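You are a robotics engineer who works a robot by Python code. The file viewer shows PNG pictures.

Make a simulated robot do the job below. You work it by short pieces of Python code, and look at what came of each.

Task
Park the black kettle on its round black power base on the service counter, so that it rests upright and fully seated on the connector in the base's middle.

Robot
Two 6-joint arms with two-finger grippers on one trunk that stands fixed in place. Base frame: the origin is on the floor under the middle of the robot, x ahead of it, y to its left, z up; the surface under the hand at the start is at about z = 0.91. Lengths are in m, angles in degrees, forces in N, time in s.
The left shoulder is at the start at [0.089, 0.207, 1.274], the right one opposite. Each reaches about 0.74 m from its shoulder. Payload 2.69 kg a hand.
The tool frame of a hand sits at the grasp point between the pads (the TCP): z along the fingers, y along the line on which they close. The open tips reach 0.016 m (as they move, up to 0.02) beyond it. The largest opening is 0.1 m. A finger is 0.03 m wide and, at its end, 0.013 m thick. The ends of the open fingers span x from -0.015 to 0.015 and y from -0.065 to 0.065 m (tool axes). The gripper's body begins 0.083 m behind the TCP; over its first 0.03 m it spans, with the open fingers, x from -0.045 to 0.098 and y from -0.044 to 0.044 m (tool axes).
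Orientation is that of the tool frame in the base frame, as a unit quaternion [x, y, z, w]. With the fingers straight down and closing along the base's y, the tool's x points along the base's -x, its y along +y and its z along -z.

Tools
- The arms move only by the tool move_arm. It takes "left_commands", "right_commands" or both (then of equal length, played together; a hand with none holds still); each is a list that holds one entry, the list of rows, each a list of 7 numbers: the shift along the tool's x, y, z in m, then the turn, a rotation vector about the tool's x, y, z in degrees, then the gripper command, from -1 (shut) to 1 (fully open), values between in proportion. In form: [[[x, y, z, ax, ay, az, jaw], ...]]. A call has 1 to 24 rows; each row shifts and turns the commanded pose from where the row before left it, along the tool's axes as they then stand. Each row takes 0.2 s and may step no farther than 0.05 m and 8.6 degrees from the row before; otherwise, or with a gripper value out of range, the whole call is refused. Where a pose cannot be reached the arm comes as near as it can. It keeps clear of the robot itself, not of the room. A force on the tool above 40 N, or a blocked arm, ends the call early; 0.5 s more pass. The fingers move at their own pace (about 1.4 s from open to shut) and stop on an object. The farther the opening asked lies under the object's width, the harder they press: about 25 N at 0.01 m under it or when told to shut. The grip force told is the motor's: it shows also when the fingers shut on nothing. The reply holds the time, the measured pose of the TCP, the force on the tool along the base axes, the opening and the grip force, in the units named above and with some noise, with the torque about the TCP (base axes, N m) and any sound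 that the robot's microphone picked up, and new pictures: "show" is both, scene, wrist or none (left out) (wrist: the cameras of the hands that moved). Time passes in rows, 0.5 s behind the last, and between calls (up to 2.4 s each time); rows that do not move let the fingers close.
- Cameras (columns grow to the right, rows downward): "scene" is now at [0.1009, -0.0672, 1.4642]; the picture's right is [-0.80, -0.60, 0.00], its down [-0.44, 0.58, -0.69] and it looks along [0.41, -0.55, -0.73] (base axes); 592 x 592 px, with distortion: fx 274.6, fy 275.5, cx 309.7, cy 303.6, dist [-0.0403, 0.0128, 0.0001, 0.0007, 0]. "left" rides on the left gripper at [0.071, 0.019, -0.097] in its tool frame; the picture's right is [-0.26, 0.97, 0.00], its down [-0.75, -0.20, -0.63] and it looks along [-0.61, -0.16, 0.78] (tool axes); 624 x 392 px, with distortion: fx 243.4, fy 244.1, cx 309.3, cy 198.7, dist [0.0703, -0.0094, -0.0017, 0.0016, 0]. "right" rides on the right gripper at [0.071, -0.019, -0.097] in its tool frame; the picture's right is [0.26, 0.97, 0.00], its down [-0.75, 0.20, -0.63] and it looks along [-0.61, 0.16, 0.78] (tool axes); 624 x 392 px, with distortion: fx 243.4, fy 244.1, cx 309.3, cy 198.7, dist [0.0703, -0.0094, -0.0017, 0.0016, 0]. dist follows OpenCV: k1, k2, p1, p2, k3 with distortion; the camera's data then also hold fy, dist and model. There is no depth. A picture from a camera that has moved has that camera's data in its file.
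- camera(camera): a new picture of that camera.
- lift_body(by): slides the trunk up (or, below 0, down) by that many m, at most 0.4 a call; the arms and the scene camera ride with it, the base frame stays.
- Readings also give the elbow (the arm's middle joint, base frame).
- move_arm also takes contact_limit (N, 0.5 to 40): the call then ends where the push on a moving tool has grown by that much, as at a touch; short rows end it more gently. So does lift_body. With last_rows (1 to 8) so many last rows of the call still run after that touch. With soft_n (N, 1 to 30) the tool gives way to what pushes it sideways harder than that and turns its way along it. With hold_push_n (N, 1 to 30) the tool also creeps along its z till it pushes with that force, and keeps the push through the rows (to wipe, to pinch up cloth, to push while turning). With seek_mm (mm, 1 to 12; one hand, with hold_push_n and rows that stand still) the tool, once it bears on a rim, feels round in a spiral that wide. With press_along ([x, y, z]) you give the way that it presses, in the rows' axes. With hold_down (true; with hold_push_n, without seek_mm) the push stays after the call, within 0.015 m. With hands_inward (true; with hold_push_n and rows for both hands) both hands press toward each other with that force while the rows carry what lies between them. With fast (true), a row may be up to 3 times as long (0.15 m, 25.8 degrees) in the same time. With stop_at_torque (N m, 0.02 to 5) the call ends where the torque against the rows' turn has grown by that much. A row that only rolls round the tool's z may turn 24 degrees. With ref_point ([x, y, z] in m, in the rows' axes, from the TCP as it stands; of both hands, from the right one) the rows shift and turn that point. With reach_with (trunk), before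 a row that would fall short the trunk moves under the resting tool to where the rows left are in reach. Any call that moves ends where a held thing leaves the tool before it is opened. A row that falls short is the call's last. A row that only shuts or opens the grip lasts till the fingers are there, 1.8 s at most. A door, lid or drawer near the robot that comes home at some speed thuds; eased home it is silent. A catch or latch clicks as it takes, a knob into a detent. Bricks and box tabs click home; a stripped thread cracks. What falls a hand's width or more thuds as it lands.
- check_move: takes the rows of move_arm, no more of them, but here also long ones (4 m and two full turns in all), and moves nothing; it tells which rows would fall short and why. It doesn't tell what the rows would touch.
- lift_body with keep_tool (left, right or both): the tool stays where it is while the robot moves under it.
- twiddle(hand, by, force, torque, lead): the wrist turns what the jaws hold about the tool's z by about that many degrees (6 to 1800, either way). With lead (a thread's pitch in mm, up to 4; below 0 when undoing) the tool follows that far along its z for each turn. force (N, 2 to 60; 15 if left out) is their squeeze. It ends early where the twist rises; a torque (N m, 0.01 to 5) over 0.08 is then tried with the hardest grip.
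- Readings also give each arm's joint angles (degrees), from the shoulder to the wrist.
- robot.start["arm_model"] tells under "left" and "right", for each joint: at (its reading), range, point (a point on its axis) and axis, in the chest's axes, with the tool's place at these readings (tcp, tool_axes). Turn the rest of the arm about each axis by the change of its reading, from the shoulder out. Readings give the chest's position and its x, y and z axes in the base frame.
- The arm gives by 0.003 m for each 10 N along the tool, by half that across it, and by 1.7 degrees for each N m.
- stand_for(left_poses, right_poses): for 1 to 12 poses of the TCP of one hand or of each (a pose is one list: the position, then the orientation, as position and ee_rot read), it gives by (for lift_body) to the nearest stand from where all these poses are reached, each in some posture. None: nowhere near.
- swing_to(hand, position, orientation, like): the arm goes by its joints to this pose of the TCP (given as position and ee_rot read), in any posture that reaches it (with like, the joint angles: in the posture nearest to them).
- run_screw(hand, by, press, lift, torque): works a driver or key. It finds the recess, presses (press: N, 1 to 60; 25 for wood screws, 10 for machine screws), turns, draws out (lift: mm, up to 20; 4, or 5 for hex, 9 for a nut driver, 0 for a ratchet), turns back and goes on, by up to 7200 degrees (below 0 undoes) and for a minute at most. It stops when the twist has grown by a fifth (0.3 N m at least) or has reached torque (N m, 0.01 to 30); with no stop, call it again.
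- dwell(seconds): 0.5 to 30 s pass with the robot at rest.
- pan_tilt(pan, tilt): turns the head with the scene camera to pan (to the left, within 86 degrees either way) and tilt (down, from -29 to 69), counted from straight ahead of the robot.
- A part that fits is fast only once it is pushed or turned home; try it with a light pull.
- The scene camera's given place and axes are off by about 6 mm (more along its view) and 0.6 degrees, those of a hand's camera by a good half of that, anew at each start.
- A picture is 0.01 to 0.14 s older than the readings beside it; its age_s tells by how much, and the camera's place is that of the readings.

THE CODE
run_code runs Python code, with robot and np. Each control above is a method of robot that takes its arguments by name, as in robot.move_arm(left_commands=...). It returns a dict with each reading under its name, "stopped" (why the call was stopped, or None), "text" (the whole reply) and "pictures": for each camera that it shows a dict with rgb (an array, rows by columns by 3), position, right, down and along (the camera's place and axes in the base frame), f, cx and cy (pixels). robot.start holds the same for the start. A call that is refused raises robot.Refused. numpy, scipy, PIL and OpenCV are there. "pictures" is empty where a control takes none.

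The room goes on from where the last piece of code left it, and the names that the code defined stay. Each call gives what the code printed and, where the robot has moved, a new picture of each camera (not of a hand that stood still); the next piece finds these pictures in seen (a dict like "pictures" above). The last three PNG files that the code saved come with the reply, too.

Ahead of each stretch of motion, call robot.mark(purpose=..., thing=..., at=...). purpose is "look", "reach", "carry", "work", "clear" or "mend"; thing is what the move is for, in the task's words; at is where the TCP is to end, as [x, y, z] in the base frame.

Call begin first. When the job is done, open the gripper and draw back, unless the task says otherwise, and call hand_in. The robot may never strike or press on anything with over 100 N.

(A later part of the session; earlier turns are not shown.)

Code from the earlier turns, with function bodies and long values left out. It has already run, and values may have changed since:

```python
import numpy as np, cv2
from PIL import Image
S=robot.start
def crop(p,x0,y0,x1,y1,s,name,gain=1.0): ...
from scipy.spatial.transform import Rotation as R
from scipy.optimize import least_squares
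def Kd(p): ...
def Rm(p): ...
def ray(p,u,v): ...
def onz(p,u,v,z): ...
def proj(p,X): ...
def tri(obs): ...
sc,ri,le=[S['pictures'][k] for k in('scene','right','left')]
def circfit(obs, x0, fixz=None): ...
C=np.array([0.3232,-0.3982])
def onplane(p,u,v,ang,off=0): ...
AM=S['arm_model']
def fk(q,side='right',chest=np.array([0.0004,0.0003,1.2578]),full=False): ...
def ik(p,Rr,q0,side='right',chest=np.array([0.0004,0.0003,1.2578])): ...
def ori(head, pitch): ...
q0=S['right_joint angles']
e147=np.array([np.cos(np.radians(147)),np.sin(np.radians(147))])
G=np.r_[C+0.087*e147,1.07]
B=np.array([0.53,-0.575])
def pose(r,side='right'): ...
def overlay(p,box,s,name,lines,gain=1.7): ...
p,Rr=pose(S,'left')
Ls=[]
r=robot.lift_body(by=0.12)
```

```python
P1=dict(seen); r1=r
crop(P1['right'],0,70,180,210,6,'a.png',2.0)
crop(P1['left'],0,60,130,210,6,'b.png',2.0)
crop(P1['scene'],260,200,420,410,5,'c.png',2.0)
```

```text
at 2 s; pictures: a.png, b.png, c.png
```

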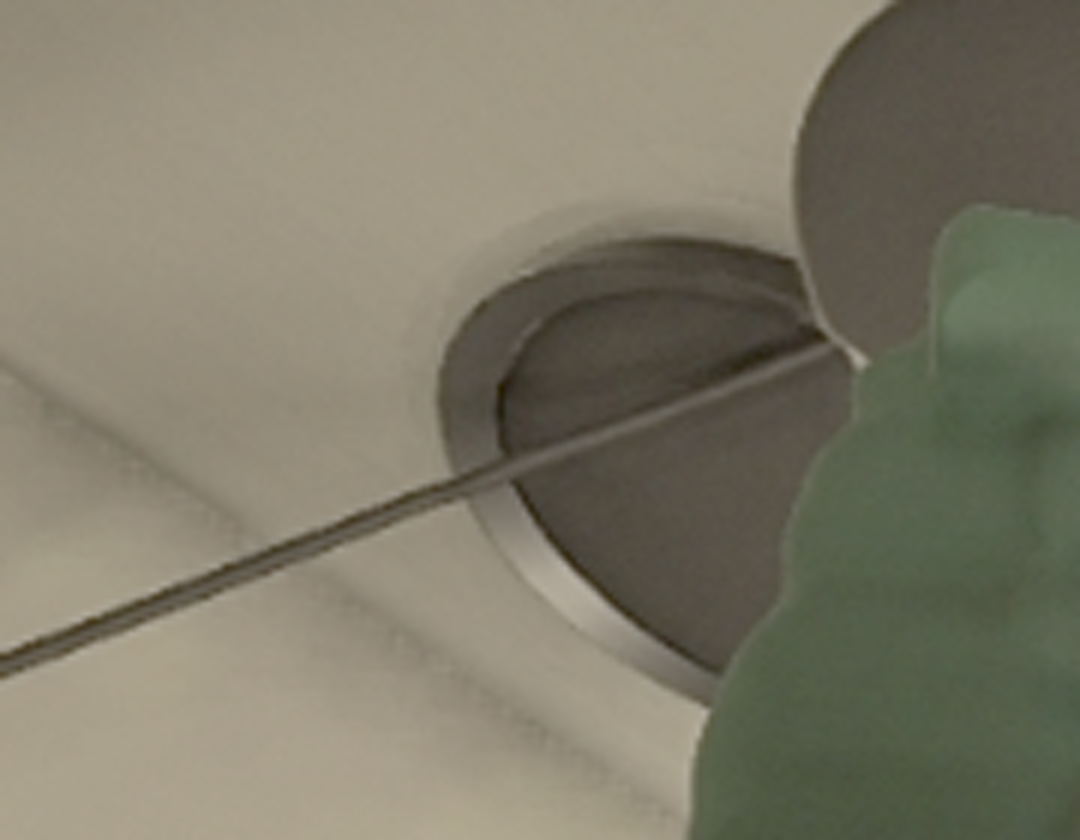

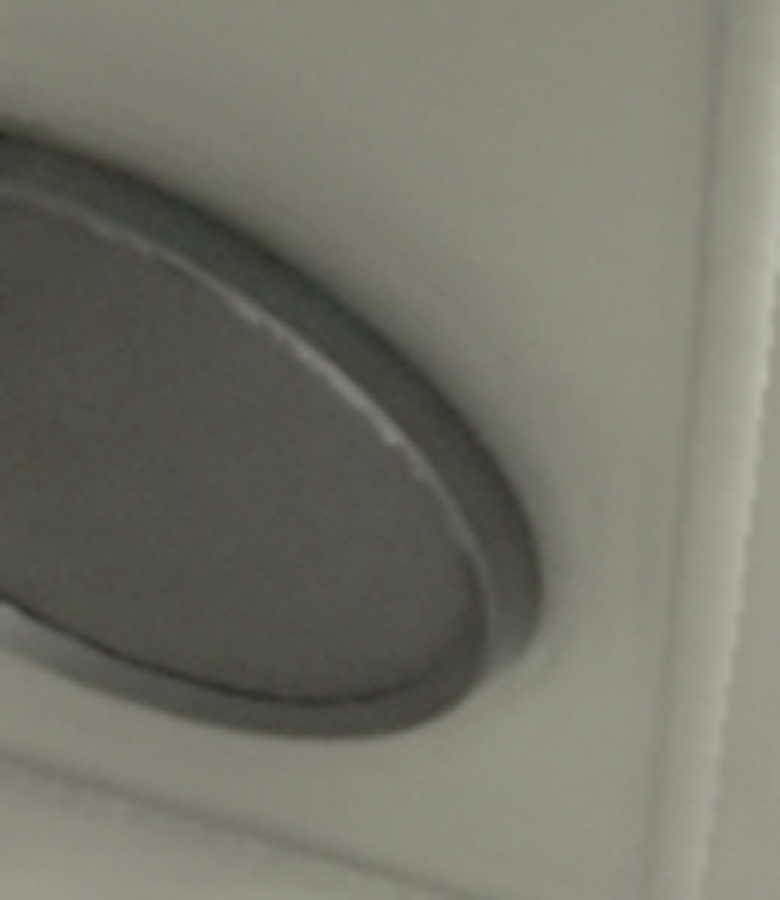

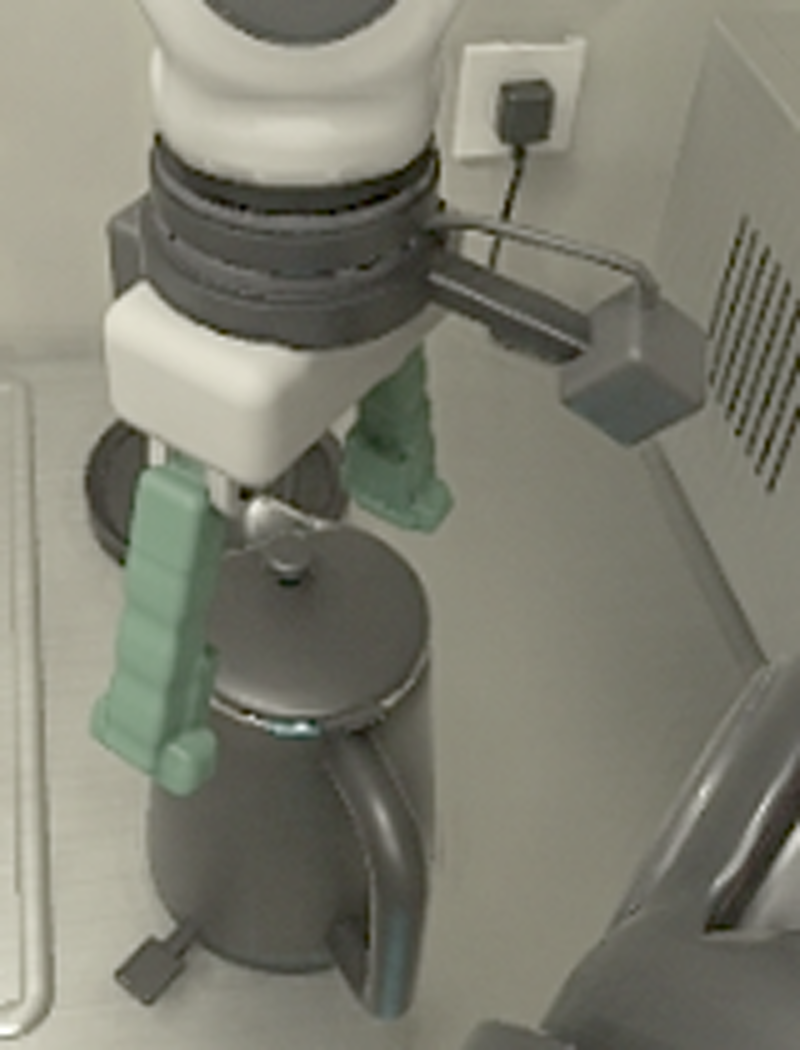

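```python
s1,ri1,l1=P1['scene'],P1['right'],P1['left']
floor=[(ri1,u/6,70+v/6) for u,v in [(502,400),(503,435),(520,495),(560,555),(620,610),(680,650),(715,672)]]+[(l1,u/6,60+v/6) for u,v in [(10,602),(100,650),(200,686),(300,702),(380,697),(440,668)]]
print('floor',circfit(floor,[.53,-.575,.08,.92]))
top=[(ri1,u/6,70+v/6) for u,v in [(470,500),(510,565),(570,620),(640,670),(700,703)]]+[(l1,u/6,60+v/6) for u,v in [(20,655),(120,700),(220,728),(320,740),(410,730),(470,697)]]
print('top',circfit(top,[.53,-.575,.08,.92]))
bot=[(ri1,u/6,70+v/6) for u,v in [(790,258),(720,241),(660,238),(580,252),(510,283),(460,330)]]+[(l1,u/6,60+v/6) for u,v in [(10,130),(130,175),(260,245),(380,340),(470,440),(525,520)]]
print('bot',circfit(bot,[.53,-.575,.08,.92]))
# line: planes from two views
def plane(p,a,b):
    n=np.cross(ray(p,*a),ray(p,*b)); n/=np.linalg.norm(n); return n,n@np.array(p['position'])
n0,d0=plane(ri,(100/3,552/3),(0,587/3))
for u,v in [(830,345),(650,415),(470,485),(250,570),(0,668)]:
    rr=ray(ri1,u/6,70+v/6);o=np.array(ri1['position']); print(o+rr*(d0-n0@o)/(n0@rr), onz(ri1,u/6,70+v/6,0.915))
print(proj(l1,[.53,-.575,.92]),proj(ri1,[.53,-.575,.92]),proj(s1,[.53,-.575,.92]))
print('plug',tri([(sc,230+562/4,160+110/4),(s1,260+525/5,200+112/5)]))
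crop(s1,270,270,345,335,12,'a.png',2.0)
crop(ri1,100,0,320,190,5,'b.png',2.0)
```

```text
floor (array([ 0.5333, -0.5992,  0.0739,  0.9143]), array([ 0.1,  0.1, -0.5, -0.9, -0.9, -1.1, -1.8,  0.9,  0.9,  1. ,  1.3,
        1. , -0.4]))
top (array([ 0.526 , -0.5924,  0.0901,  0.9247]), array([ 0.1, -1.1, -1.1, -1.4, -1.8,  1.5,  1. ,  1.1,  1.1,  0.6, -0.3]))
bot (array([ 0.521 , -0.565 ,  0.1011,  0.9396]), array([-0.2, -0.4, -0.1,  0.8,  0.6, -0.9,  0.9, -0.3, -1.1, -0.5,  0.4,
        0.5]))
[ 0.4272 -0.5369  0.9685] [ 0.4593 -0.5677  0.915 ]
[ 0.4701 -0.5946  0.9596] [ 0.5009 -0.626   0.915 ]
[ 0.52   -0.6606  0.9463] [ 0.5447 -0.6868  0.915 ]
[ 0.5902 -0.7531  0.9268] [ 0.6009 -0.765   0.915 ]
[ 0.6958 -0.8895  0.8905] [ 0.6698 -0.8597  0.915 ]
[[ 30.9926 141.0369]] [[139.1805 159.5248]] [[299.0539 295.2773]]
plug (array([ 0.4531, -0.8427,  1.0994]), [array([ 0.1, -0. ]), array([-0.1,  0. ])])
at 2 s; pictures: a.png, b.png
```

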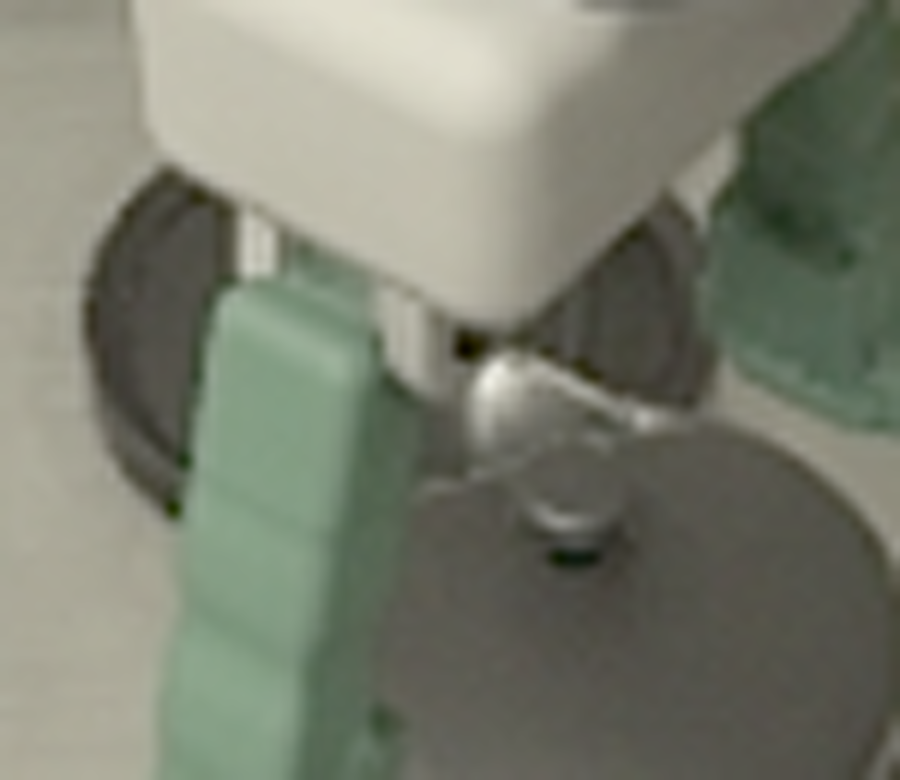

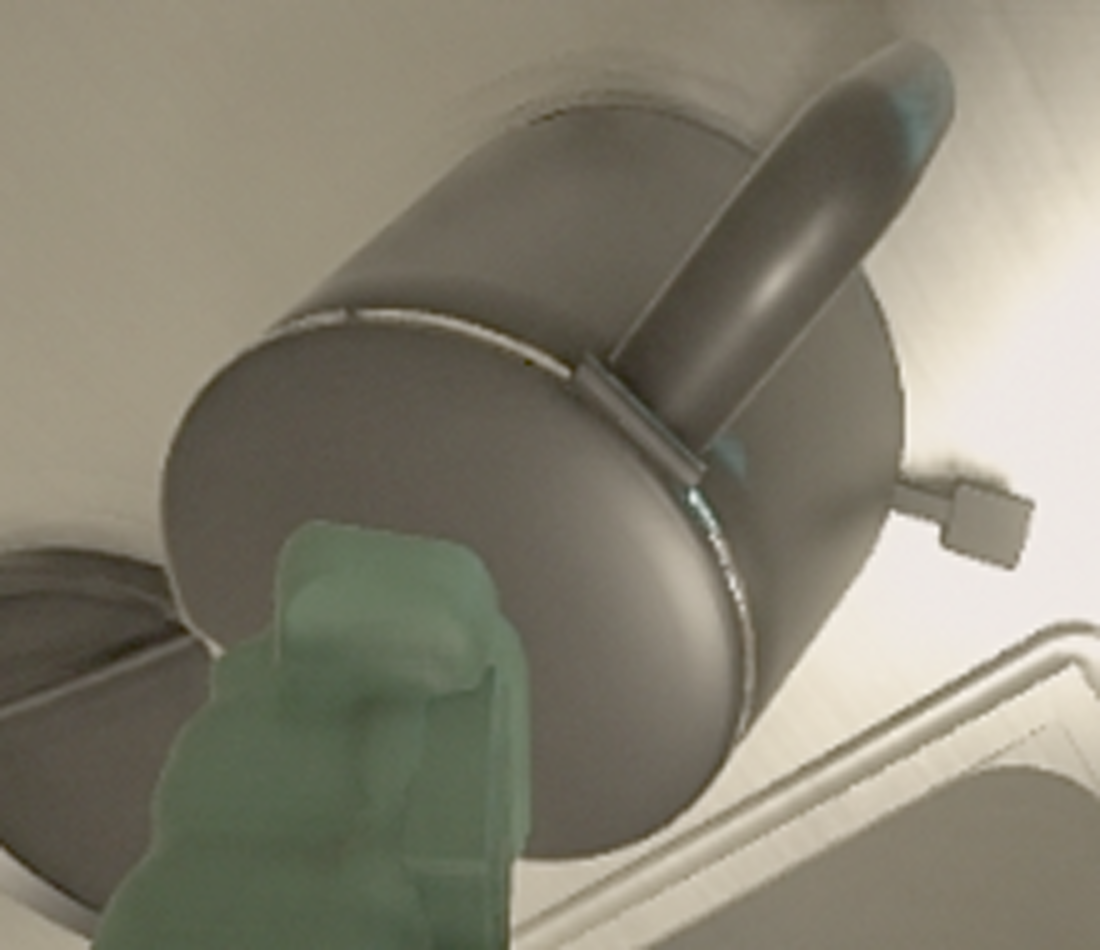

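```python
def snap(cam,n=8):
    ps=[robot.camera(camera=cam)['pictures'][cam] for _ in range(n)]
    p=dict(ps[-1]); p['rgbf']=np.mean([q['rgb'].astype(np.float32) for q in ps],0); p['rgb']=p['rgbf'].round().astype(np.uint8)
    for k in('position','right','down','along'): p[k]=np.mean([q[k] for q in ps],0)
    return p
def stretch(p,box,s,name,lo,hi,g=1.0):
    x0,y0,x1,y1=box
    im=p.get('rgbf',p['rgb'].astype(np.float32))[y0:y1,x0:x1]
    im=cv2.resize(im,None,fx=s,fy=s,interpolation=cv2.INTER_CUBIC)
    im=np.clip((im-lo)/(hi-lo),0,1)**(1/g)*255
    Image.fromarray(im.astype(np.uint8)).save(name)
l1=snap('left'); ri1=snap('right'); s1=snap('scene')
print(l1['rgbf'][141,31],ri1['rgbf'][150,115])
stretch(l1,(0,60,130,210),6,'a.png',8,45)
stretch(ri1,(0,70,180,210),6,'b.png',8,70)
stretch(s1,(270,270,345,335),12,'c.png',5,70)
```

```text
[27.875 27.25  22.   ] [36.375 31.75  24.5  ]
at 2 s; pictures: a.png, b.png, c.png
```

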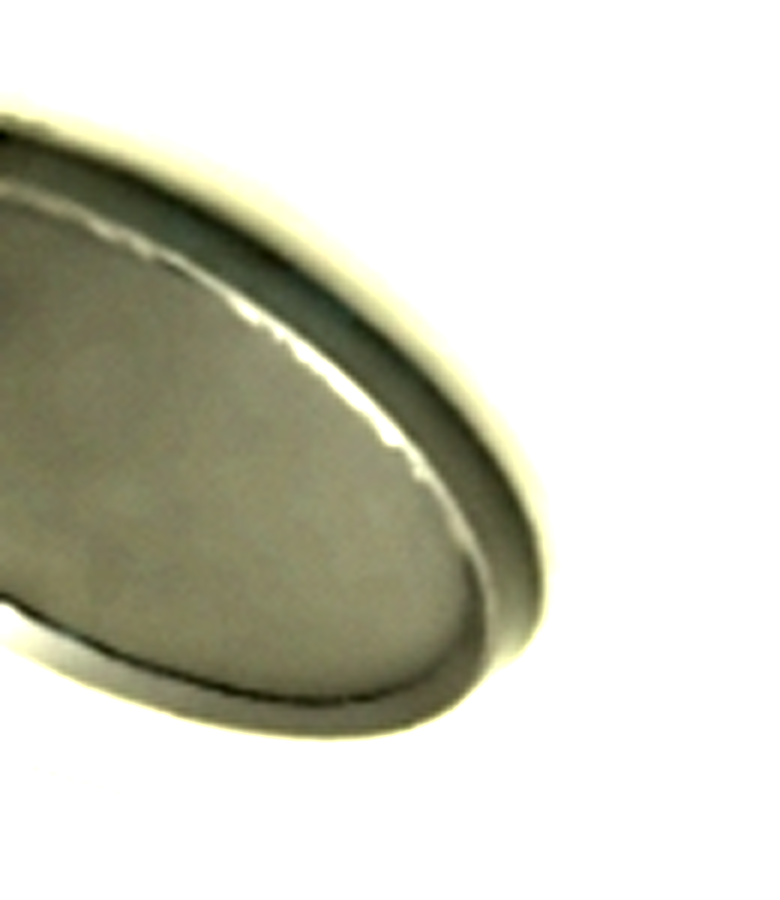

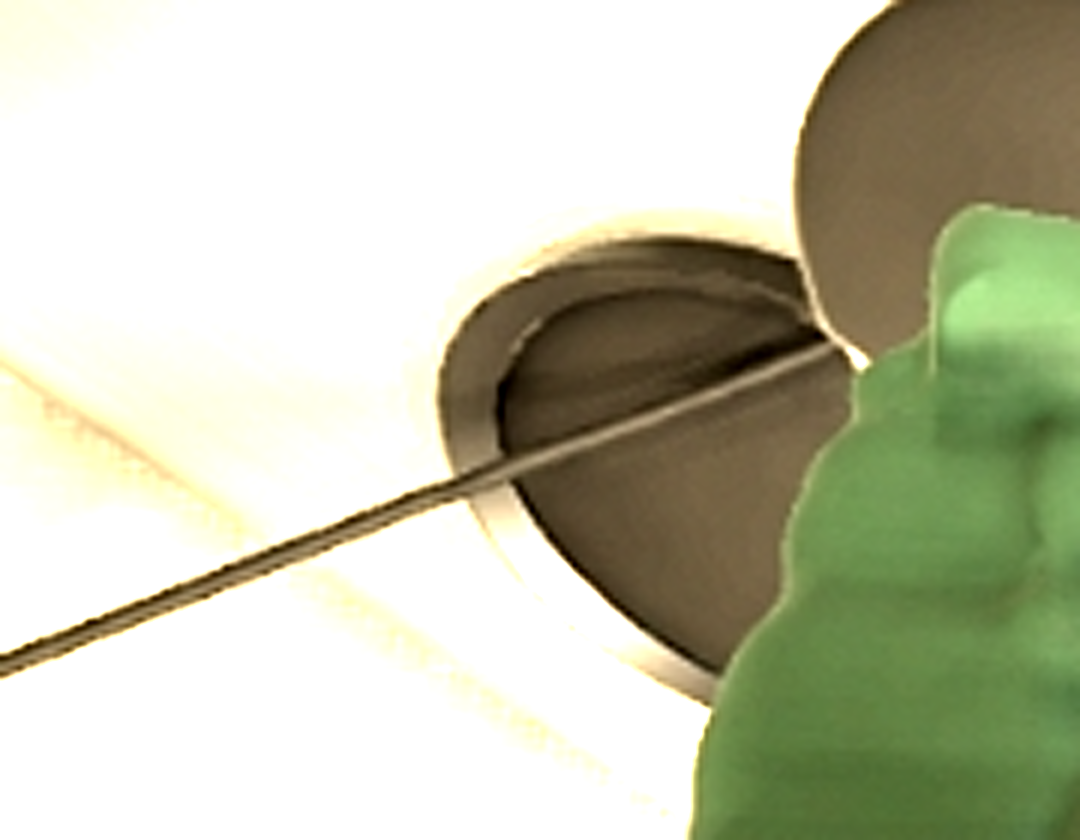

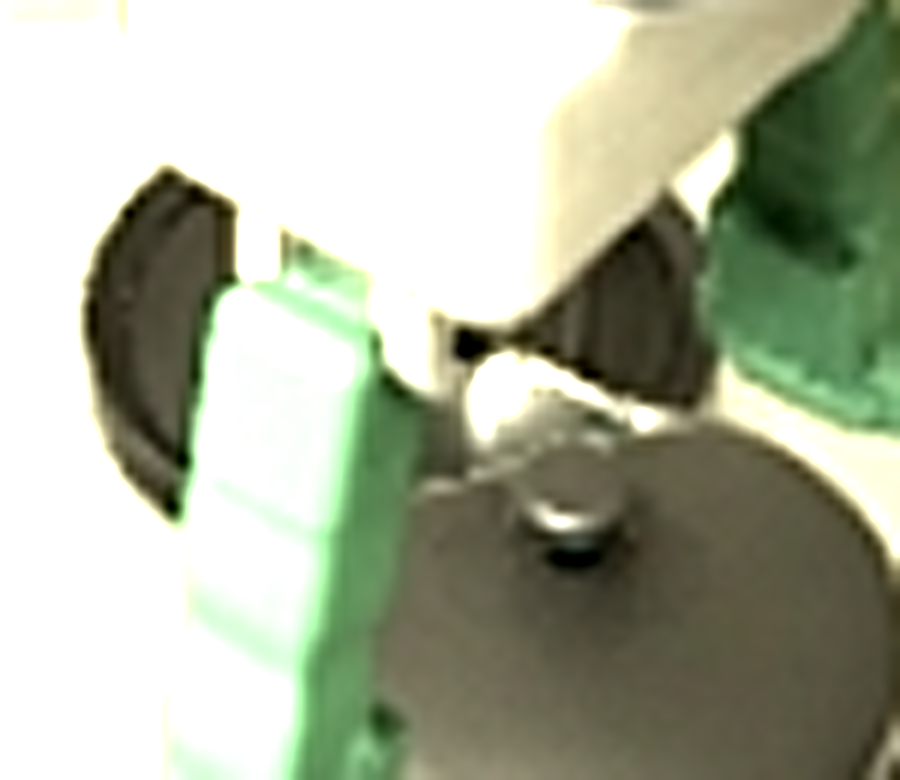

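```python
n1,d1=plane(ri1,(830/6,70+345/6),(0,70+668/6))
for u,v in [(575,270),(572,340)]:
    rr=ray(s1,270+(u+.5)/12-.5,270+(v+.5)/12-.5);o=np.array(s1['position']); print(o+rr*(d1-n1@o)/(n1@rr))
from scipy.spatial.transform import Slerp
def rows_to(p0,R0,way,jaw):
    # way: list of (p,R) poses, one per row; jaw scalar or list
    rows=[];p,Rr=np.array(p0,float),R0
    for i,(pn,Rn) in enumerate(way):
        j=jaw[i] if hasattr(jaw,'__len__') else jaw
        rows.append([*map(float,Rr.T@(pn-p)),*map(float,np.degrees(R.from_matrix(Rr.T@Rn).as_rotvec())),float(j)])
        p,Rr=np.array(pn,float),Rn
    return rows
def lin(p0,R0,p1,R1,n,ease=True):
    sl=Slerp([0,1],R.from_matrix([R0,R1])); t=np.arange(1,n+1)/n
    if ease: t=0.5*t+0.5*(3*t**2-2*t**3)
    return [(np.array(p0)+(np.array(p1)-p0)*s,sl(min(s,1)).as_matrix()) for s in t]
cur=pose(r1)
W1=(np.array([0.275,-0.367,1.26]),ori(-33,90))
rows=rows_to(*cur,lin(*cur,*W1,6),1)
print(robot.check_move(right_commands=[rows])['text'])
ch=np.array(r1['chest position'])
for w in lin(*cur,*W1,6): print(ik(*w,q0,chest=ch))
```

```text
[ 0.4575 -0.5802  0.974 ]
[ 0.4453 -0.5623  0.9697]
right hand would fall short: row 3, 4, 5 (row 3: the arm can't take that pose from this posture; short by 0.013 m and 5.0 degrees; the last pose is in reach with the trunk moved by -0.15 m; with reach_with the robot looks for a place from which the rows are in reach)
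(array([   5.9439,  121.1469,    0.    ,  130.5919,  -61.7872,   74.8969,
       -139.0803]), np.float64(3.45429016939083e-12))
(array([  11.8717,  109.4861,    0.    ,  128.4801,  -67.4458,   86.9536,
       -130.7846]), np.float64(2.4120725565749228e-11))
(array([  14.1064,  103.4117,    0.    ,  125.3746,  -71.0294,   94.2347,
       -125.0089]), np.float64(0.5418634784481251))
(array([  11.2959,  104.3897,    0.    ,  121.7951,  -72.043 ,   93.8424,
       -122.7553]), np.float64(1.1030993084446692))
(array([   8.9233,  105.109 ,    0.    ,  118.4828,  -72.7602,   93.438 ,
       -120.9369]), np.float64(1.519355443370493))
(array([   7.3332,  105.5366,    0.    ,  116.1059,  -73.1591,   93.1254,
       -119.7605]), np.float64(1.7649879117721972))
at 2 s; pictures: scene
```

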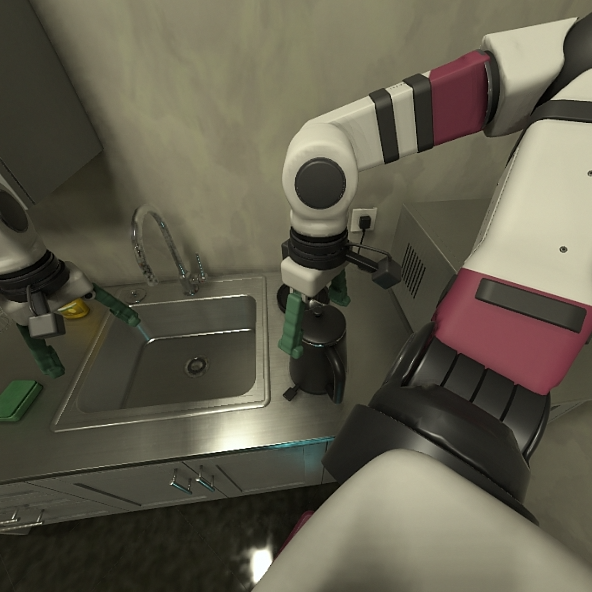

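```python
for y in(-0.283,-0.31,-0.33,-0.351):
    print('y',y)
    for z in (1.26,1.22,1.19,1.16,1.13,1.10):
        out=[]
        for x in (0.23,0.25,0.27,0.29,0.31):
            q,e=ik(np.array([x,y,z]),ori(-33,90),[-5,90,0,125,-90,80,-115],chest=ch)
            out.append('%4.0f/%3.1f'%(q[1],e))
        print('  ',z,out)
```

```text
y -0.283
   1.26 [' 112/0.0', ' 126/0.0', '  78/1.0', '  77/1.6', '  75/2.3']
   1.22 [' 123/0.0', '  74/0.2', '  73/0.7', '  71/1.3', '  70/1.9']
   1.19 ['  75/0.0', '  70/0.1', '  69/0.6', '  67/1.2', '  66/1.7']
   1.16 ['  70/0.0', '  66/0.1', '  64/0.6', '  63/1.0', '  61/1.5']
   1.13 ['  64/0.0', '  61/0.1', '  60/0.5', '  58/0.9', '  57/1.3']
   1.1 ['  59/0.0', '  56/0.0', '  54/0.3', '  53/0.7', '  52/1.0']
y -0.31
   1.26 [' 101/1.3', ' 102/0.5', '  87/0.0', '  80/0.4', '  79/1.1']
   1.22 [' 104/0.9', ' 105/0.1', '  83/0.0', '  75/0.1', '  73/0.7']
   1.19 [' 107/0.3', '  89/0.0', '  78/0.0', '  71/0.0', '  69/0.5']
   1.16 ['  91/0.0', '  80/0.0', '  73/0.0', '  67/0.0', '  64/0.3']
   1.13 ['  80/0.0', '  73/0.0', '  68/0.0', '  63/0.0', '  60/0.1']
   1.1 ['  71/0.0', '  66/0.0', '  62/0.0', '  59/0.0', '  55/0.0']
y -0.33
   1.26 [' 102/2.4', ' 103/1.5', ' 104/0.5', '  88/0.0', '  81/0.3']
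   1.22 [' 105/2.0', ' 105/1.1', ' 106/0.1', '  84/0.0', '  76/0.0']
   1.19 [' 107/1.4', ' 107/0.5', '  91/0.0', '  80/0.0', '  73/0.0']
   1.16 [' 109/0.5', '  95/0.0', '  83/0.0', '  75/0.0', '  69/0.0']
   1.13 ['  93/0.0', '  83/0.0', '  75/0.0', '  70/0.0', '  65/0.0']
   1.1 ['  80/0.0', '  74/0.0', '  69/0.0', '  64/0.0', '  61/0.0']
y -0.351
   1.26 [' 104/3.5', ' 104/2.5', ' 105/1.4', ' 105/0.3', '  87/0.0']
   1.22 [' 106/3.1', ' 106/2.1', ' 106/1.0', '  99/0.0', '  84/0.0']
   1.19 [' 108/2.4', ' 107/1.4', ' 107/0.4', '  90/0.0', '  80/0.0']
   1.16 [' 109/1.5', ' 109/0.6', '  94/0.0', '  83/0.0', '  75/0.0']
   1.13 [' 111/0.4', '  94/0.0', '  84/0.0', '  76/0.0', '  71/0.0']
   1.1 ['  90/0.0', '  82/0.0', '  75/0.0', '  70/0.0', '  66/0.0']
at 2 s; pictures: none, as the robot has not moved
```

```python
W1=(np.array([0.31,-0.352,1.255]),ori(-33,90))
qW,e=ik(*W1,[-5,80,0,115,-90,90,-125],chest=ch); print(qW,e)
qa=np.array(r1['right_joint angles'])
for s in np.linspace(0,1,6): 
    a,b,pts=fk(qa+(qW-qa)*s,chest=ch,full=True); print(a.round(3),b[:,2].round(2),pts[3].round(2))
if e<0.01:
    robot.mark(purpose="reach",thing="black kettle",at=W1[0].tolist())
    r=robot.swing_to(hand='right',position=W1[0].tolist(),orientation=R.from_matrix(W1[1]).as_quat().tolist(),like=qW.tolist())
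    print(r['text']); r2=r
    ri2=snap('right'); s2=snap('scene')
```

```text
[  20.9952   87.3779    0.      114.0772  -82.8542  108.8141 -115.0058] 9.31588425950441e-14
[ 0.255 -0.283  1.279] [ 0.  0. -1.] [ 0.09 -0.44  1.55]
[ 0.267 -0.302  1.279] [ 0.02 -0.   -1.  ] [ 0.09 -0.46  1.52]
[ 0.279 -0.319  1.277] [ 0.04 -0.01 -1.  ] [ 0.1  -0.48  1.48]
[ 0.29  -0.334  1.272] [ 0.04 -0.01 -1.  ] [ 0.11 -0.49  1.45]
[ 0.3   -0.345  1.265] [ 0.03 -0.01 -1.  ] [ 0.12 -0.5   1.41]
[ 0.31  -0.352  1.255] [-0. -0. -1.] [ 0.14 -0.49  1.38]
time_s: 3.8
left_position: [0.524, -0.0597, 1.2442]
left_ee_rot: [0.0, 1.0, 0.0, 0.0]
left_force: [0.5, 0.0, -0.5]
left_torque: [0.02, 0.01, -0.03]
left_grip_width: 0.0998
left_gripper_force: 0.1
left_joint angles: [86.3, -5.7, 0.0, 36.1, -164.1, 115.0, -149.4]
left_elbow: [0.3547, 0.0971, 1.3742]
right_position: [0.3098, -0.3516, 1.2554]
right_ee_rot: [0.284, 0.959, 0.001, 0.001]
right_force: [0.0, -0.6, -0.7]
right_torque: [0.0, 0.0, -0.01]
right_grip_width: 0.1001
right_gripper_force: 0.1
right_joint angles: [20.4, 87.5, 0.0, 114.4, -83.1, 108.0, -114.9]
right_elbow: [0.1371, -0.4962, 1.3827]
trunk travel left (down, up): [-0.935, 0.005]
chest position: [0.0009, 0.0009, 1.3806]
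chest axes: [[1.0, 0.0001, -0.0001], [-0.0001, 1.0, 0.0001], [0.0001, -0.0001, 1.0]]
head pan, tilt: [-52.9, 46.7]
at 4 s; pictures: scene, right
```

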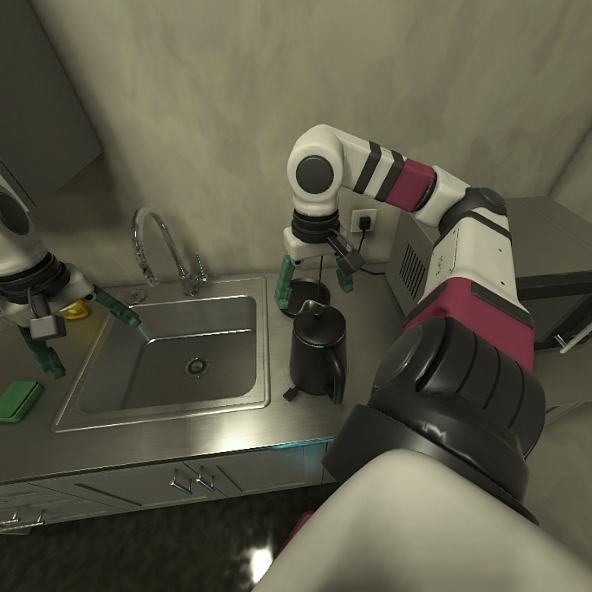

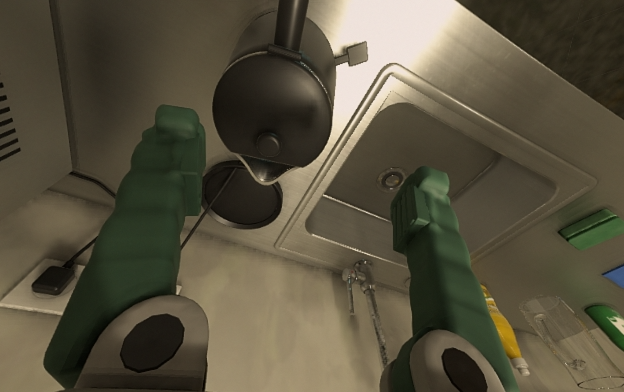

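```python
stretch(ri2,(170,130,310,260),7,'a.png',3,110,1.5)
stretch(s2,(265,240,365,345),9,'b.png',3,120,1.5)
stretch(ri2,(190,0,390,200),5,'c.png',3,200,1.8)
```

```text
at 4 s; pictures: a.png, b.png, c.png
```

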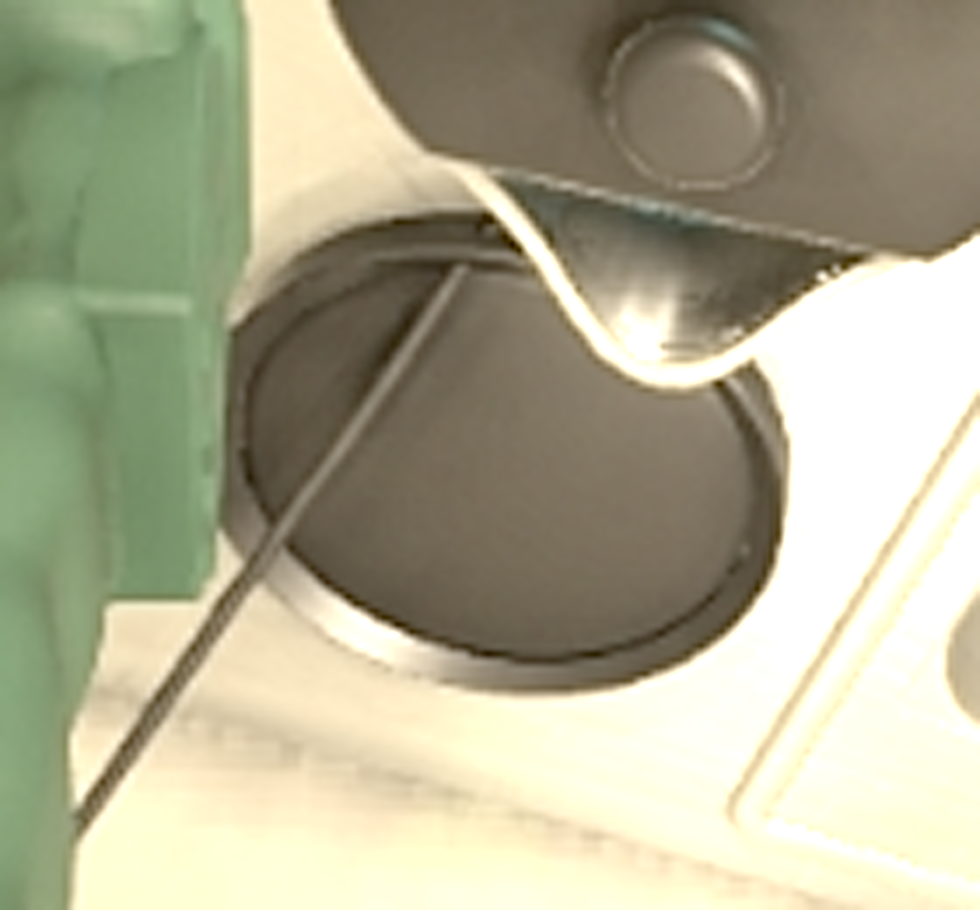

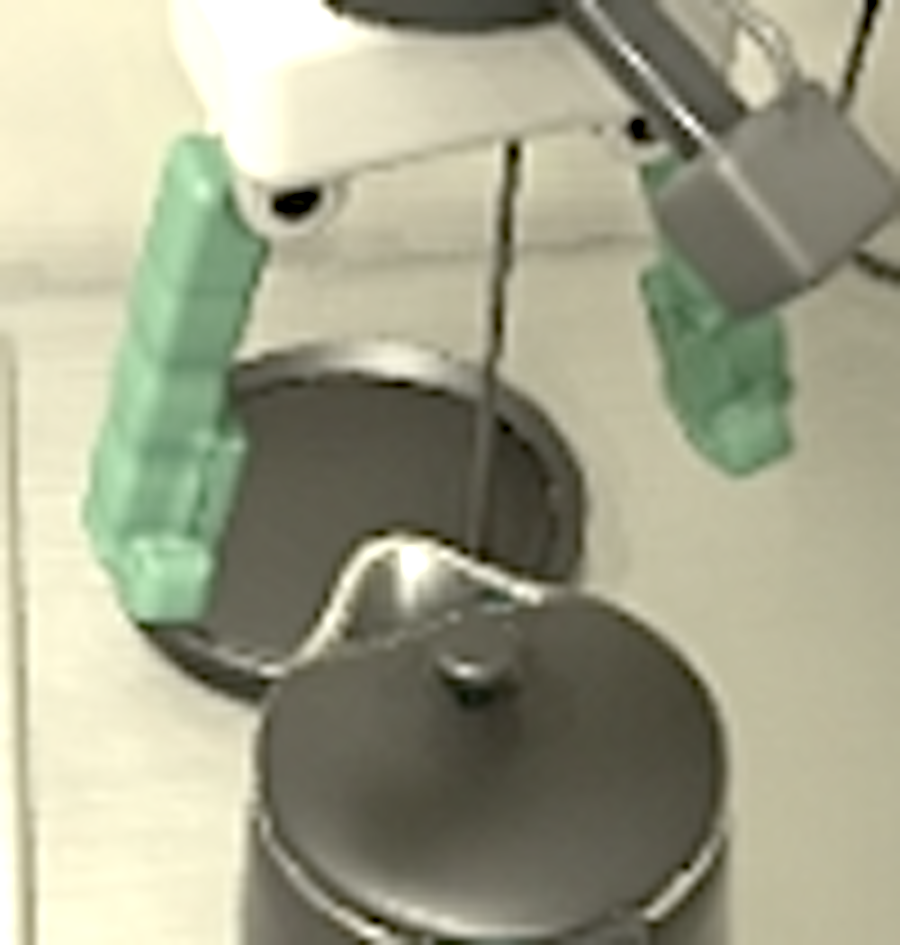

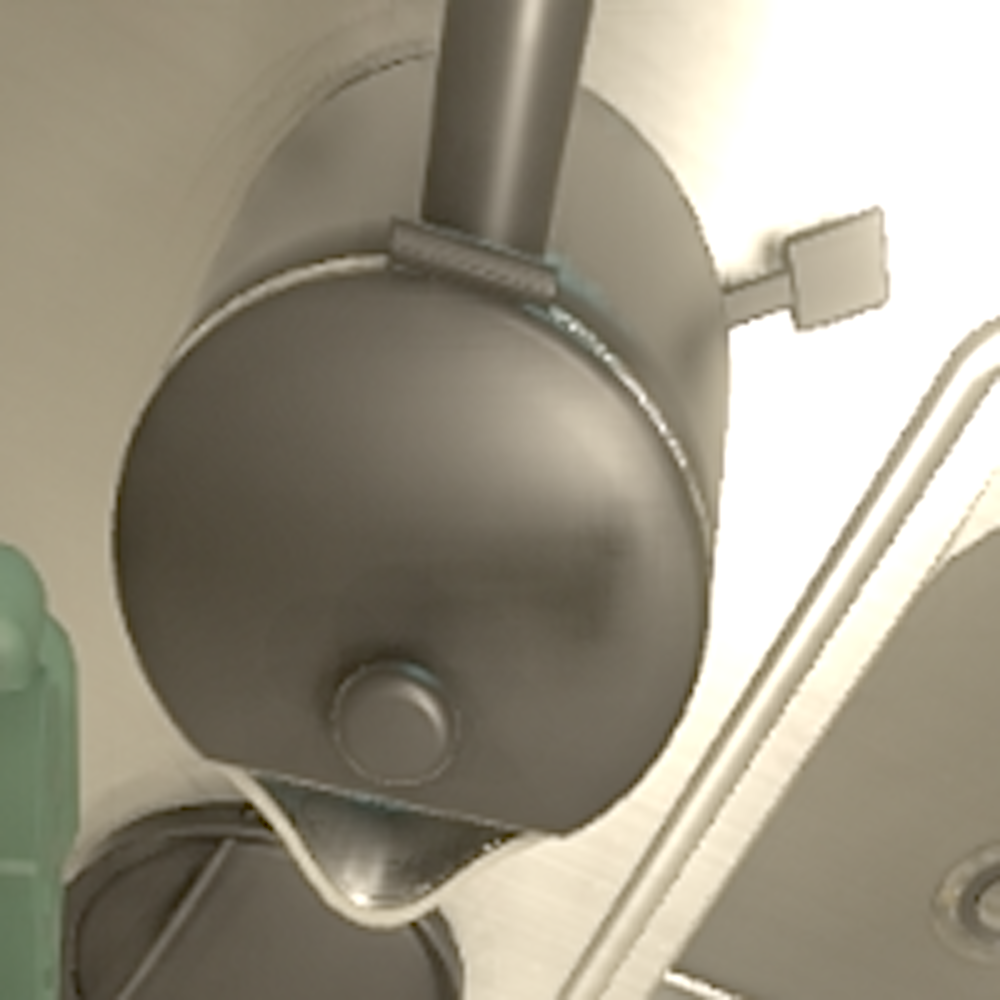

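```python
def pts(p,x0,y0,s,L): return [(p,x0+(u+.5)/s-.5,y0+(v+.5)/s-.5) for u,v in L]
for p,c in [(sc,'scene'),(s1,'scene'),(s2,'scene'),(ri,'right'),(ri1,'right'),(ri2,'right'),(le,'left'),(l1,'left')]: p['cam']=c
circ={
 'bfloor':pts(ri1,0,70,6,[(502,400),(503,435),(520,490),(560,553),(620,610),(680,650),(715,672)])+pts(l1,0,60,6,[(10,602),(100,650),(200,686),(300,702),(380,697),(440,668)])
   +pts(ri2,170,130,7,[(247,420),(252,475),(300,562),(360,607),(440,645),(530,660),(610,650),(680,618),(725,575)])+pts(s2,265,240,9,[(260,388),(340,374),(420,383),(520,435)]),
 'btop':pts(ri1,0,70,6,[(475,505),(515,568),(570,620),(640,670),(700,703)])+pts(l1,0,60,6,[(20,655),(120,700),(220,728),(320,740),(410,730),(470,697)])
   +pts(ri2,170,130,7,[(235,550),(310,625),(380,662),(460,686),(540,693),(630,681),(710,641),(765,575)])+pts(s2,265,240,9,[(260,355),(340,339),(430,346),(530,393),(575,460)]),
 'bbot':pts(ri1,0,70,6,[(790,258),(720,241),(660,238),(580,252),(510,283),(460,330)])+pts(l1,0,60,6,[(10,128),(130,172),(260,243),(380,338),(470,438),(525,520)])
   +pts(ri2,170,130,7,[(300,258),(360,226),(420,212),(480,210)])+pts(s2,265,240,9,[(150,640),(200,680),(250,703)]),
 'kbot':pts(ri,0,0,3,[(510,101),(560,89),(600,87),(650,96),(690,112),(790,220),(812,270),(821,330)])+pts(sc,270,270,8,[(230,752),(300,790),(390,806),(470,797)])
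   +pts(ri1,100,0,5,[(540,118),(620,104),(700,120),(750,148),(865,272),(895,340),(904,410)])+pts(ri2,190,0,5,[(330,97),(380,65),(430,50),(590,92),(650,140),(700,215),(722,285)])
   +pts(s1,260,200,5,[(200,935),(240,960),(290,971),(330,966)]),
 'kring':pts(ri,0,0,3,[(170,323),(220,313),(280,313),(340,320),(400,337),(460,362),(625,492),(650,535),(665,585)])+pts(ri1,100,0,5,[(290,327),(380,314),(460,325),(550,365),(697,500),(735,580),(750,660)])
   +pts(ri2,190,0,5,[(195,338),(260,287),(330,265),(380,261),(570,322),(640,395),(685,470)])+pts(s2,265,240,9,[(270,850),(330,912),(680,895),(715,845)]),
}
ties={
 'drain':[(sc,185.5,346.5),(ri,287.5,231),(le,263.5,171),(s1,196.5,366),(ri1,290,206),(l1,270.5,147.5),(ri2,392,179)],
 'sw':pts(sc,270,270,8,[(133,800)])+pts(ri,150,0,6,[(868,803)])+pts(s1,260,200,5,[(150,968)])+pts(ri1,100,0,5,[(987,524)])+pts(ri2,190,0,5,[(838,267)]),
 'knob':pts(ri2,190,0,5,[(395,725)])+pts(s2,265,240,9,[(476,645)]),
 'hingeA':pts(ri1,100,0,5,[(580,368)])+pts(ri2,190,0,5,[(391,240)]),
 'hingeB':pts(ri1,100,0,5,[(702,473)])+pts(ri2,190,0,5,[(556,286)]),
}
cams=['scene','right','left']
def adj(p,cv):
    d=cv[p['cam']]; M=Rm(p); q=dict(p)
    q['position']=np.array(p['position'])+M@d[:3]; M2=M@R.from_rotvec(d[3:]).as_matrix()
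    q['right'],q['down'],q['along']=M2.T; return q
def cres(p,u,v,c,rad,z):
    P=onz(p,u,v,z); d=P[:2]-c; n=np.linalg.norm(d)
    Q=np.r_[c+d/n*rad,z]; tq=np.r_[-d[1],d[0],0]/n
    a=proj(p,np.array([Q,Q+tq*1e-3])); tt=a[1]-a[0]; tt/=np.linalg.norm(tt)
    e=np.array([u,v])-a[0]; return e[0]*tt[1]-e[1]*tt[0]
sig={'scene':np.r_[.004,.004,.006,np.radians([.4]*3)],'right':np.r_[.002,.002,.003,np.radians([.25]*3)],'left':np.r_[.002,.002,.003,np.radians([.25]*3)]}
def bundle():
    x0=np.r_[np.zeros(18),.528,-.59,.323,-.398,.08,.92,.09,.935,.09,.91,.08,.91,.062,1.105,np.concatenate([tri(o)[0] for o in ties.values()])]
    def f(x,show=False):
        cv={c:x[6*i:6*i+6] for i,c in enumerate(cams)}; cache={}
        def A(p):
            if id(p) not in cache: cache[id(p)]=adj(p,cv)
            return cache[id(p)]
        out=[cv[c]/sig[c]*0.5 for c in cams]
        for i,(k,o) in enumerate(circ.items()):
            c=x[18:20] if k[0]=='b' else x[20:22]
            rr=np.array([cres(A(p),u,v,c,x[22+2*i],x[23+2*i]) for p,u,v in o]); out.append(rr)
            if show: print(k,x[22+2*i:24+2*i],rr.round(1))
        for i,(k,o) in enumerate(ties.items()):
            X=x[32+3*i:35+3*i]; rr=np.concatenate([proj(A(p),X)[0]-[u,v] for p,u,v in o]); out.append(rr)
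            if show: print(k,X,rr.round(1))
        return np.concatenate(out)
    s=least_squares(f,x0,x_scale=0.003,loss='soft_l1',f_scale=0.7); f(s.x,True)
    cov=np.linalg.inv(s.jac.T@s.jac)*0.25
    print('base',s.x[18:20],'kettle',s.x[20:22],np.sqrt(np.diag(cov))[18:32])
    return s.x
X=bundle(); CV={c:X[6*i:6*i+6] for i,c in enumerate(cams)}; print(CV)
```

```text
bfloor [0.0797 0.9153] [-0.1 -0.1 -0.1 -0.2  0.1  0.4  0.   0.4 -0.2 -0.4 -0.3 -0.3 -0.1  0.6
  0.5 -0.2  0.1 -0.2 -0.3 -0.   0.2  0.1  0.2  0.3  0.4  0. ]
btop [0.0908 0.9218] [ 0.4 -0.2  0.1  0.2  0.2  0.3 -0.1 -0.   0.  -0.  -0.1 -0.3 -0.5 -0.2
 -0.1  0.1  0.1  0.3  0.3  0.2 -0.2 -0.5 -0.6  0. ]
bbot [0.0936 0.9068] [-0.4 -0.2  0.4  1.3  0.4 -2.4 -0.5 -0.6 -0.5  0.2  0.9  0.2  1.1  0.2
 -0.3 -0.5  0.2 -0.1 -0.3]
kbot [0.0808 0.9107] [-0.1  0.3 -0.6 -1.8 -2.7 -0.6 -0.4  0.1  0.6  0.1  0.   0.1  0.8  0.5
  0.1  0.4  0.3  0.1  0.9  0.8  0.1 -0.3  0.3 -0.4 -0.6 -0.3  1.1  0.4
  0.   0.1]
kring [0.0599 1.1003] [-0.9 -0.1  0.5  0.   0.1  0.1 -0.5 -0.3 -0.3  0.4  0.5  0.2  0.5  0.2
  0.5  0.5  0.2 -0.5 -0.2  0.  -0.1  0.6  0.2 -0.8 -0.7 -0.8 -0.6]
drain [ 0.7297 -0.2208  0.7318] [ 0.1 -0.   0.2  0.3  0.4  0.2  0.3 -0.2  0.4 -0.2 -0.1 -0.3 -0.3  0.2]
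sw [ 0.3329 -0.2797  0.9271] [ 0.5 -0.1  0.   0.1  0.2  0.4  0.8  0.1 -0.3  0.4]
knob [ 0.3384 -0.3997  1.1313] [-0. -0. -0. -0.]
hingeA [ 0.269  -0.3715  1.104 ] [-0.2 -0.1  0.2  0. ]
hingeB [ 0.2849 -0.3483  1.0962] [ 0.4  0.3 -0.5 -0.1]
base [ 0.5287 -0.5824] kettle [ 0.3285 -0.3934] [0.003  0.0033 0.001  0.0008 0.001  0.0055 0.0011 0.0054 0.0011 0.0054
 0.0006 0.0043 0.0005 0.0038]
{'scene': array([-0.003 , -0.0024, -0.0002, -0.001 , -0.0054, -0.0004]), 'right': array([0.0019, 0.005 , 0.0073, 0.0075, 0.0019, 0.0099]), 'left': array([ 0.0013,  0.0006,  0.0041,  0.0024,  0.0075, -0.004 ])}
at 4 s; pictures: none, as the robot has not moved
```

```python
C=np.array([0.3265,-0.3955])
cur=pose(r2)
W2=(np.r_[C+0.086*e147,1.118],ori(-33,90))
way=lin(*cur,*W2,7)
ch=np.array(r2['chest position']); q=qW
for w in way:
    q,e=ik(*w,q,chest=ch); print(w[0].round(3),q.round(0),round(e,2))
rows=rows_to(*cur,way,0.2)
chk=robot.check_move(right_commands=[rows])['text']; print(chk)
if 'short' not in chk or 'no row' in chk:
    robot.mark(purpose="reach",thing="black kettle",at=W2[0].tolist())
    r=robot.move_arm(right_commands=[rows]); print(r['text']); r3=r
    ri3=snap('right'); s3=snap('scene'); ri3['cam']='right'; s3['cam']='scene'
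```

```text
[ 0.304 -0.351  1.242] [  15.   91.    0.  116.  -83.  102. -116.] 0.0
[ 0.296 -0.351  1.222] [   8.   93.    0.  118.  -83.   95. -116.] 0.0
[ 0.287 -0.35   1.199] [   2.   95.    0.  121.  -85.   89. -116.] 0.0
[ 0.277 -0.35   1.174] [  -3.   94.    0.  123.  -88.   85. -115.] 0.0
[ 0.268 -0.349  1.151] [  -7.   91.    0.  124.  -93.   84. -115.] 0.0
[ 0.26  -0.349  1.132] [ -10.   87.    0.  125.  -97.   84. -115.] 0.0
[ 0.254 -0.349  1.118] [ -11.   85.    0.  126. -100.   84. -115.] 0.0
every row is in reach
time_s: 5.7
left_position: [0.5239, -0.0598, 1.2443]
left_ee_rot: [0.0, 1.0, 0.0, 0.0]
left_force: [0.1, 0.0, -0.3]
left_torque: [0.01, -0.01, -0.02]
left_grip_width: 0.0998
left_gripper_force: 0.0
left_joint angles: [86.3, -5.7, 0.0, 36.1, -164.1, 115.0, -149.4]
left_elbow: [0.3547, 0.0971, 1.3742]
right_position: [0.2525, -0.3487, 1.1182]
right_ee_rot: [0.285, 0.959, -0.003, 0.0]
right_force: [0.5, -0.1, 1.0]
right_torque: [0.01, -0.01, 0.01]
right_grip_width: 0.0599
right_gripper_force: 0.1
right_joint angles: [-10.7, 84.5, 0.0, 126.2, -100.4, 85.1, -113.9]
right_elbow: [0.0729, -0.5004, 1.3464]
right joints allow a turn about the tool's z of: [280.0, -50.0]
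trunk travel left (down, up): [-0.935, 0.005]
chest position: [0.0009, 0.0007, 1.3806]
chest axes: [[1.0, 0.0, 0.0], [0.0, 1.0, 0.0002], [0.0, -0.0002, 1.0]]
head pan, tilt: [-52.9, 46.7]
at 6 s; pictures: scene, right
```

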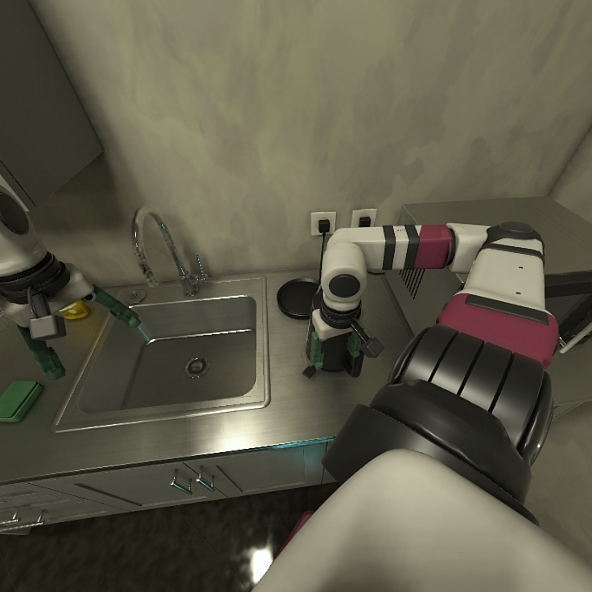

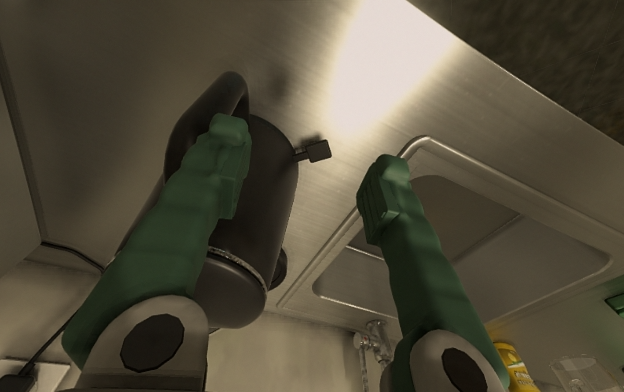

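```python
stretch(ri3,(90,50,350,340),4,'a.png',3,200,1.9)
stretch(s3,(265,260,395,395),7,'b.png',3,200,1.9)
l3=snap('left'); l3['cam']='left'
stretch(l3,(0,0,160,210),5,'c.png',3,150,1.9)
print('switch',tri([(adj(s3,CV),309,372),(adj(ri3,CV),319,151)]))
```

```text
switch (array([ 0.3326, -0.3583,  0.9316]), [array([-0.3, -0.8]), array([ 0.3, -1.7])])
at 6 s; pictures: a.png, b.png, c.png
```

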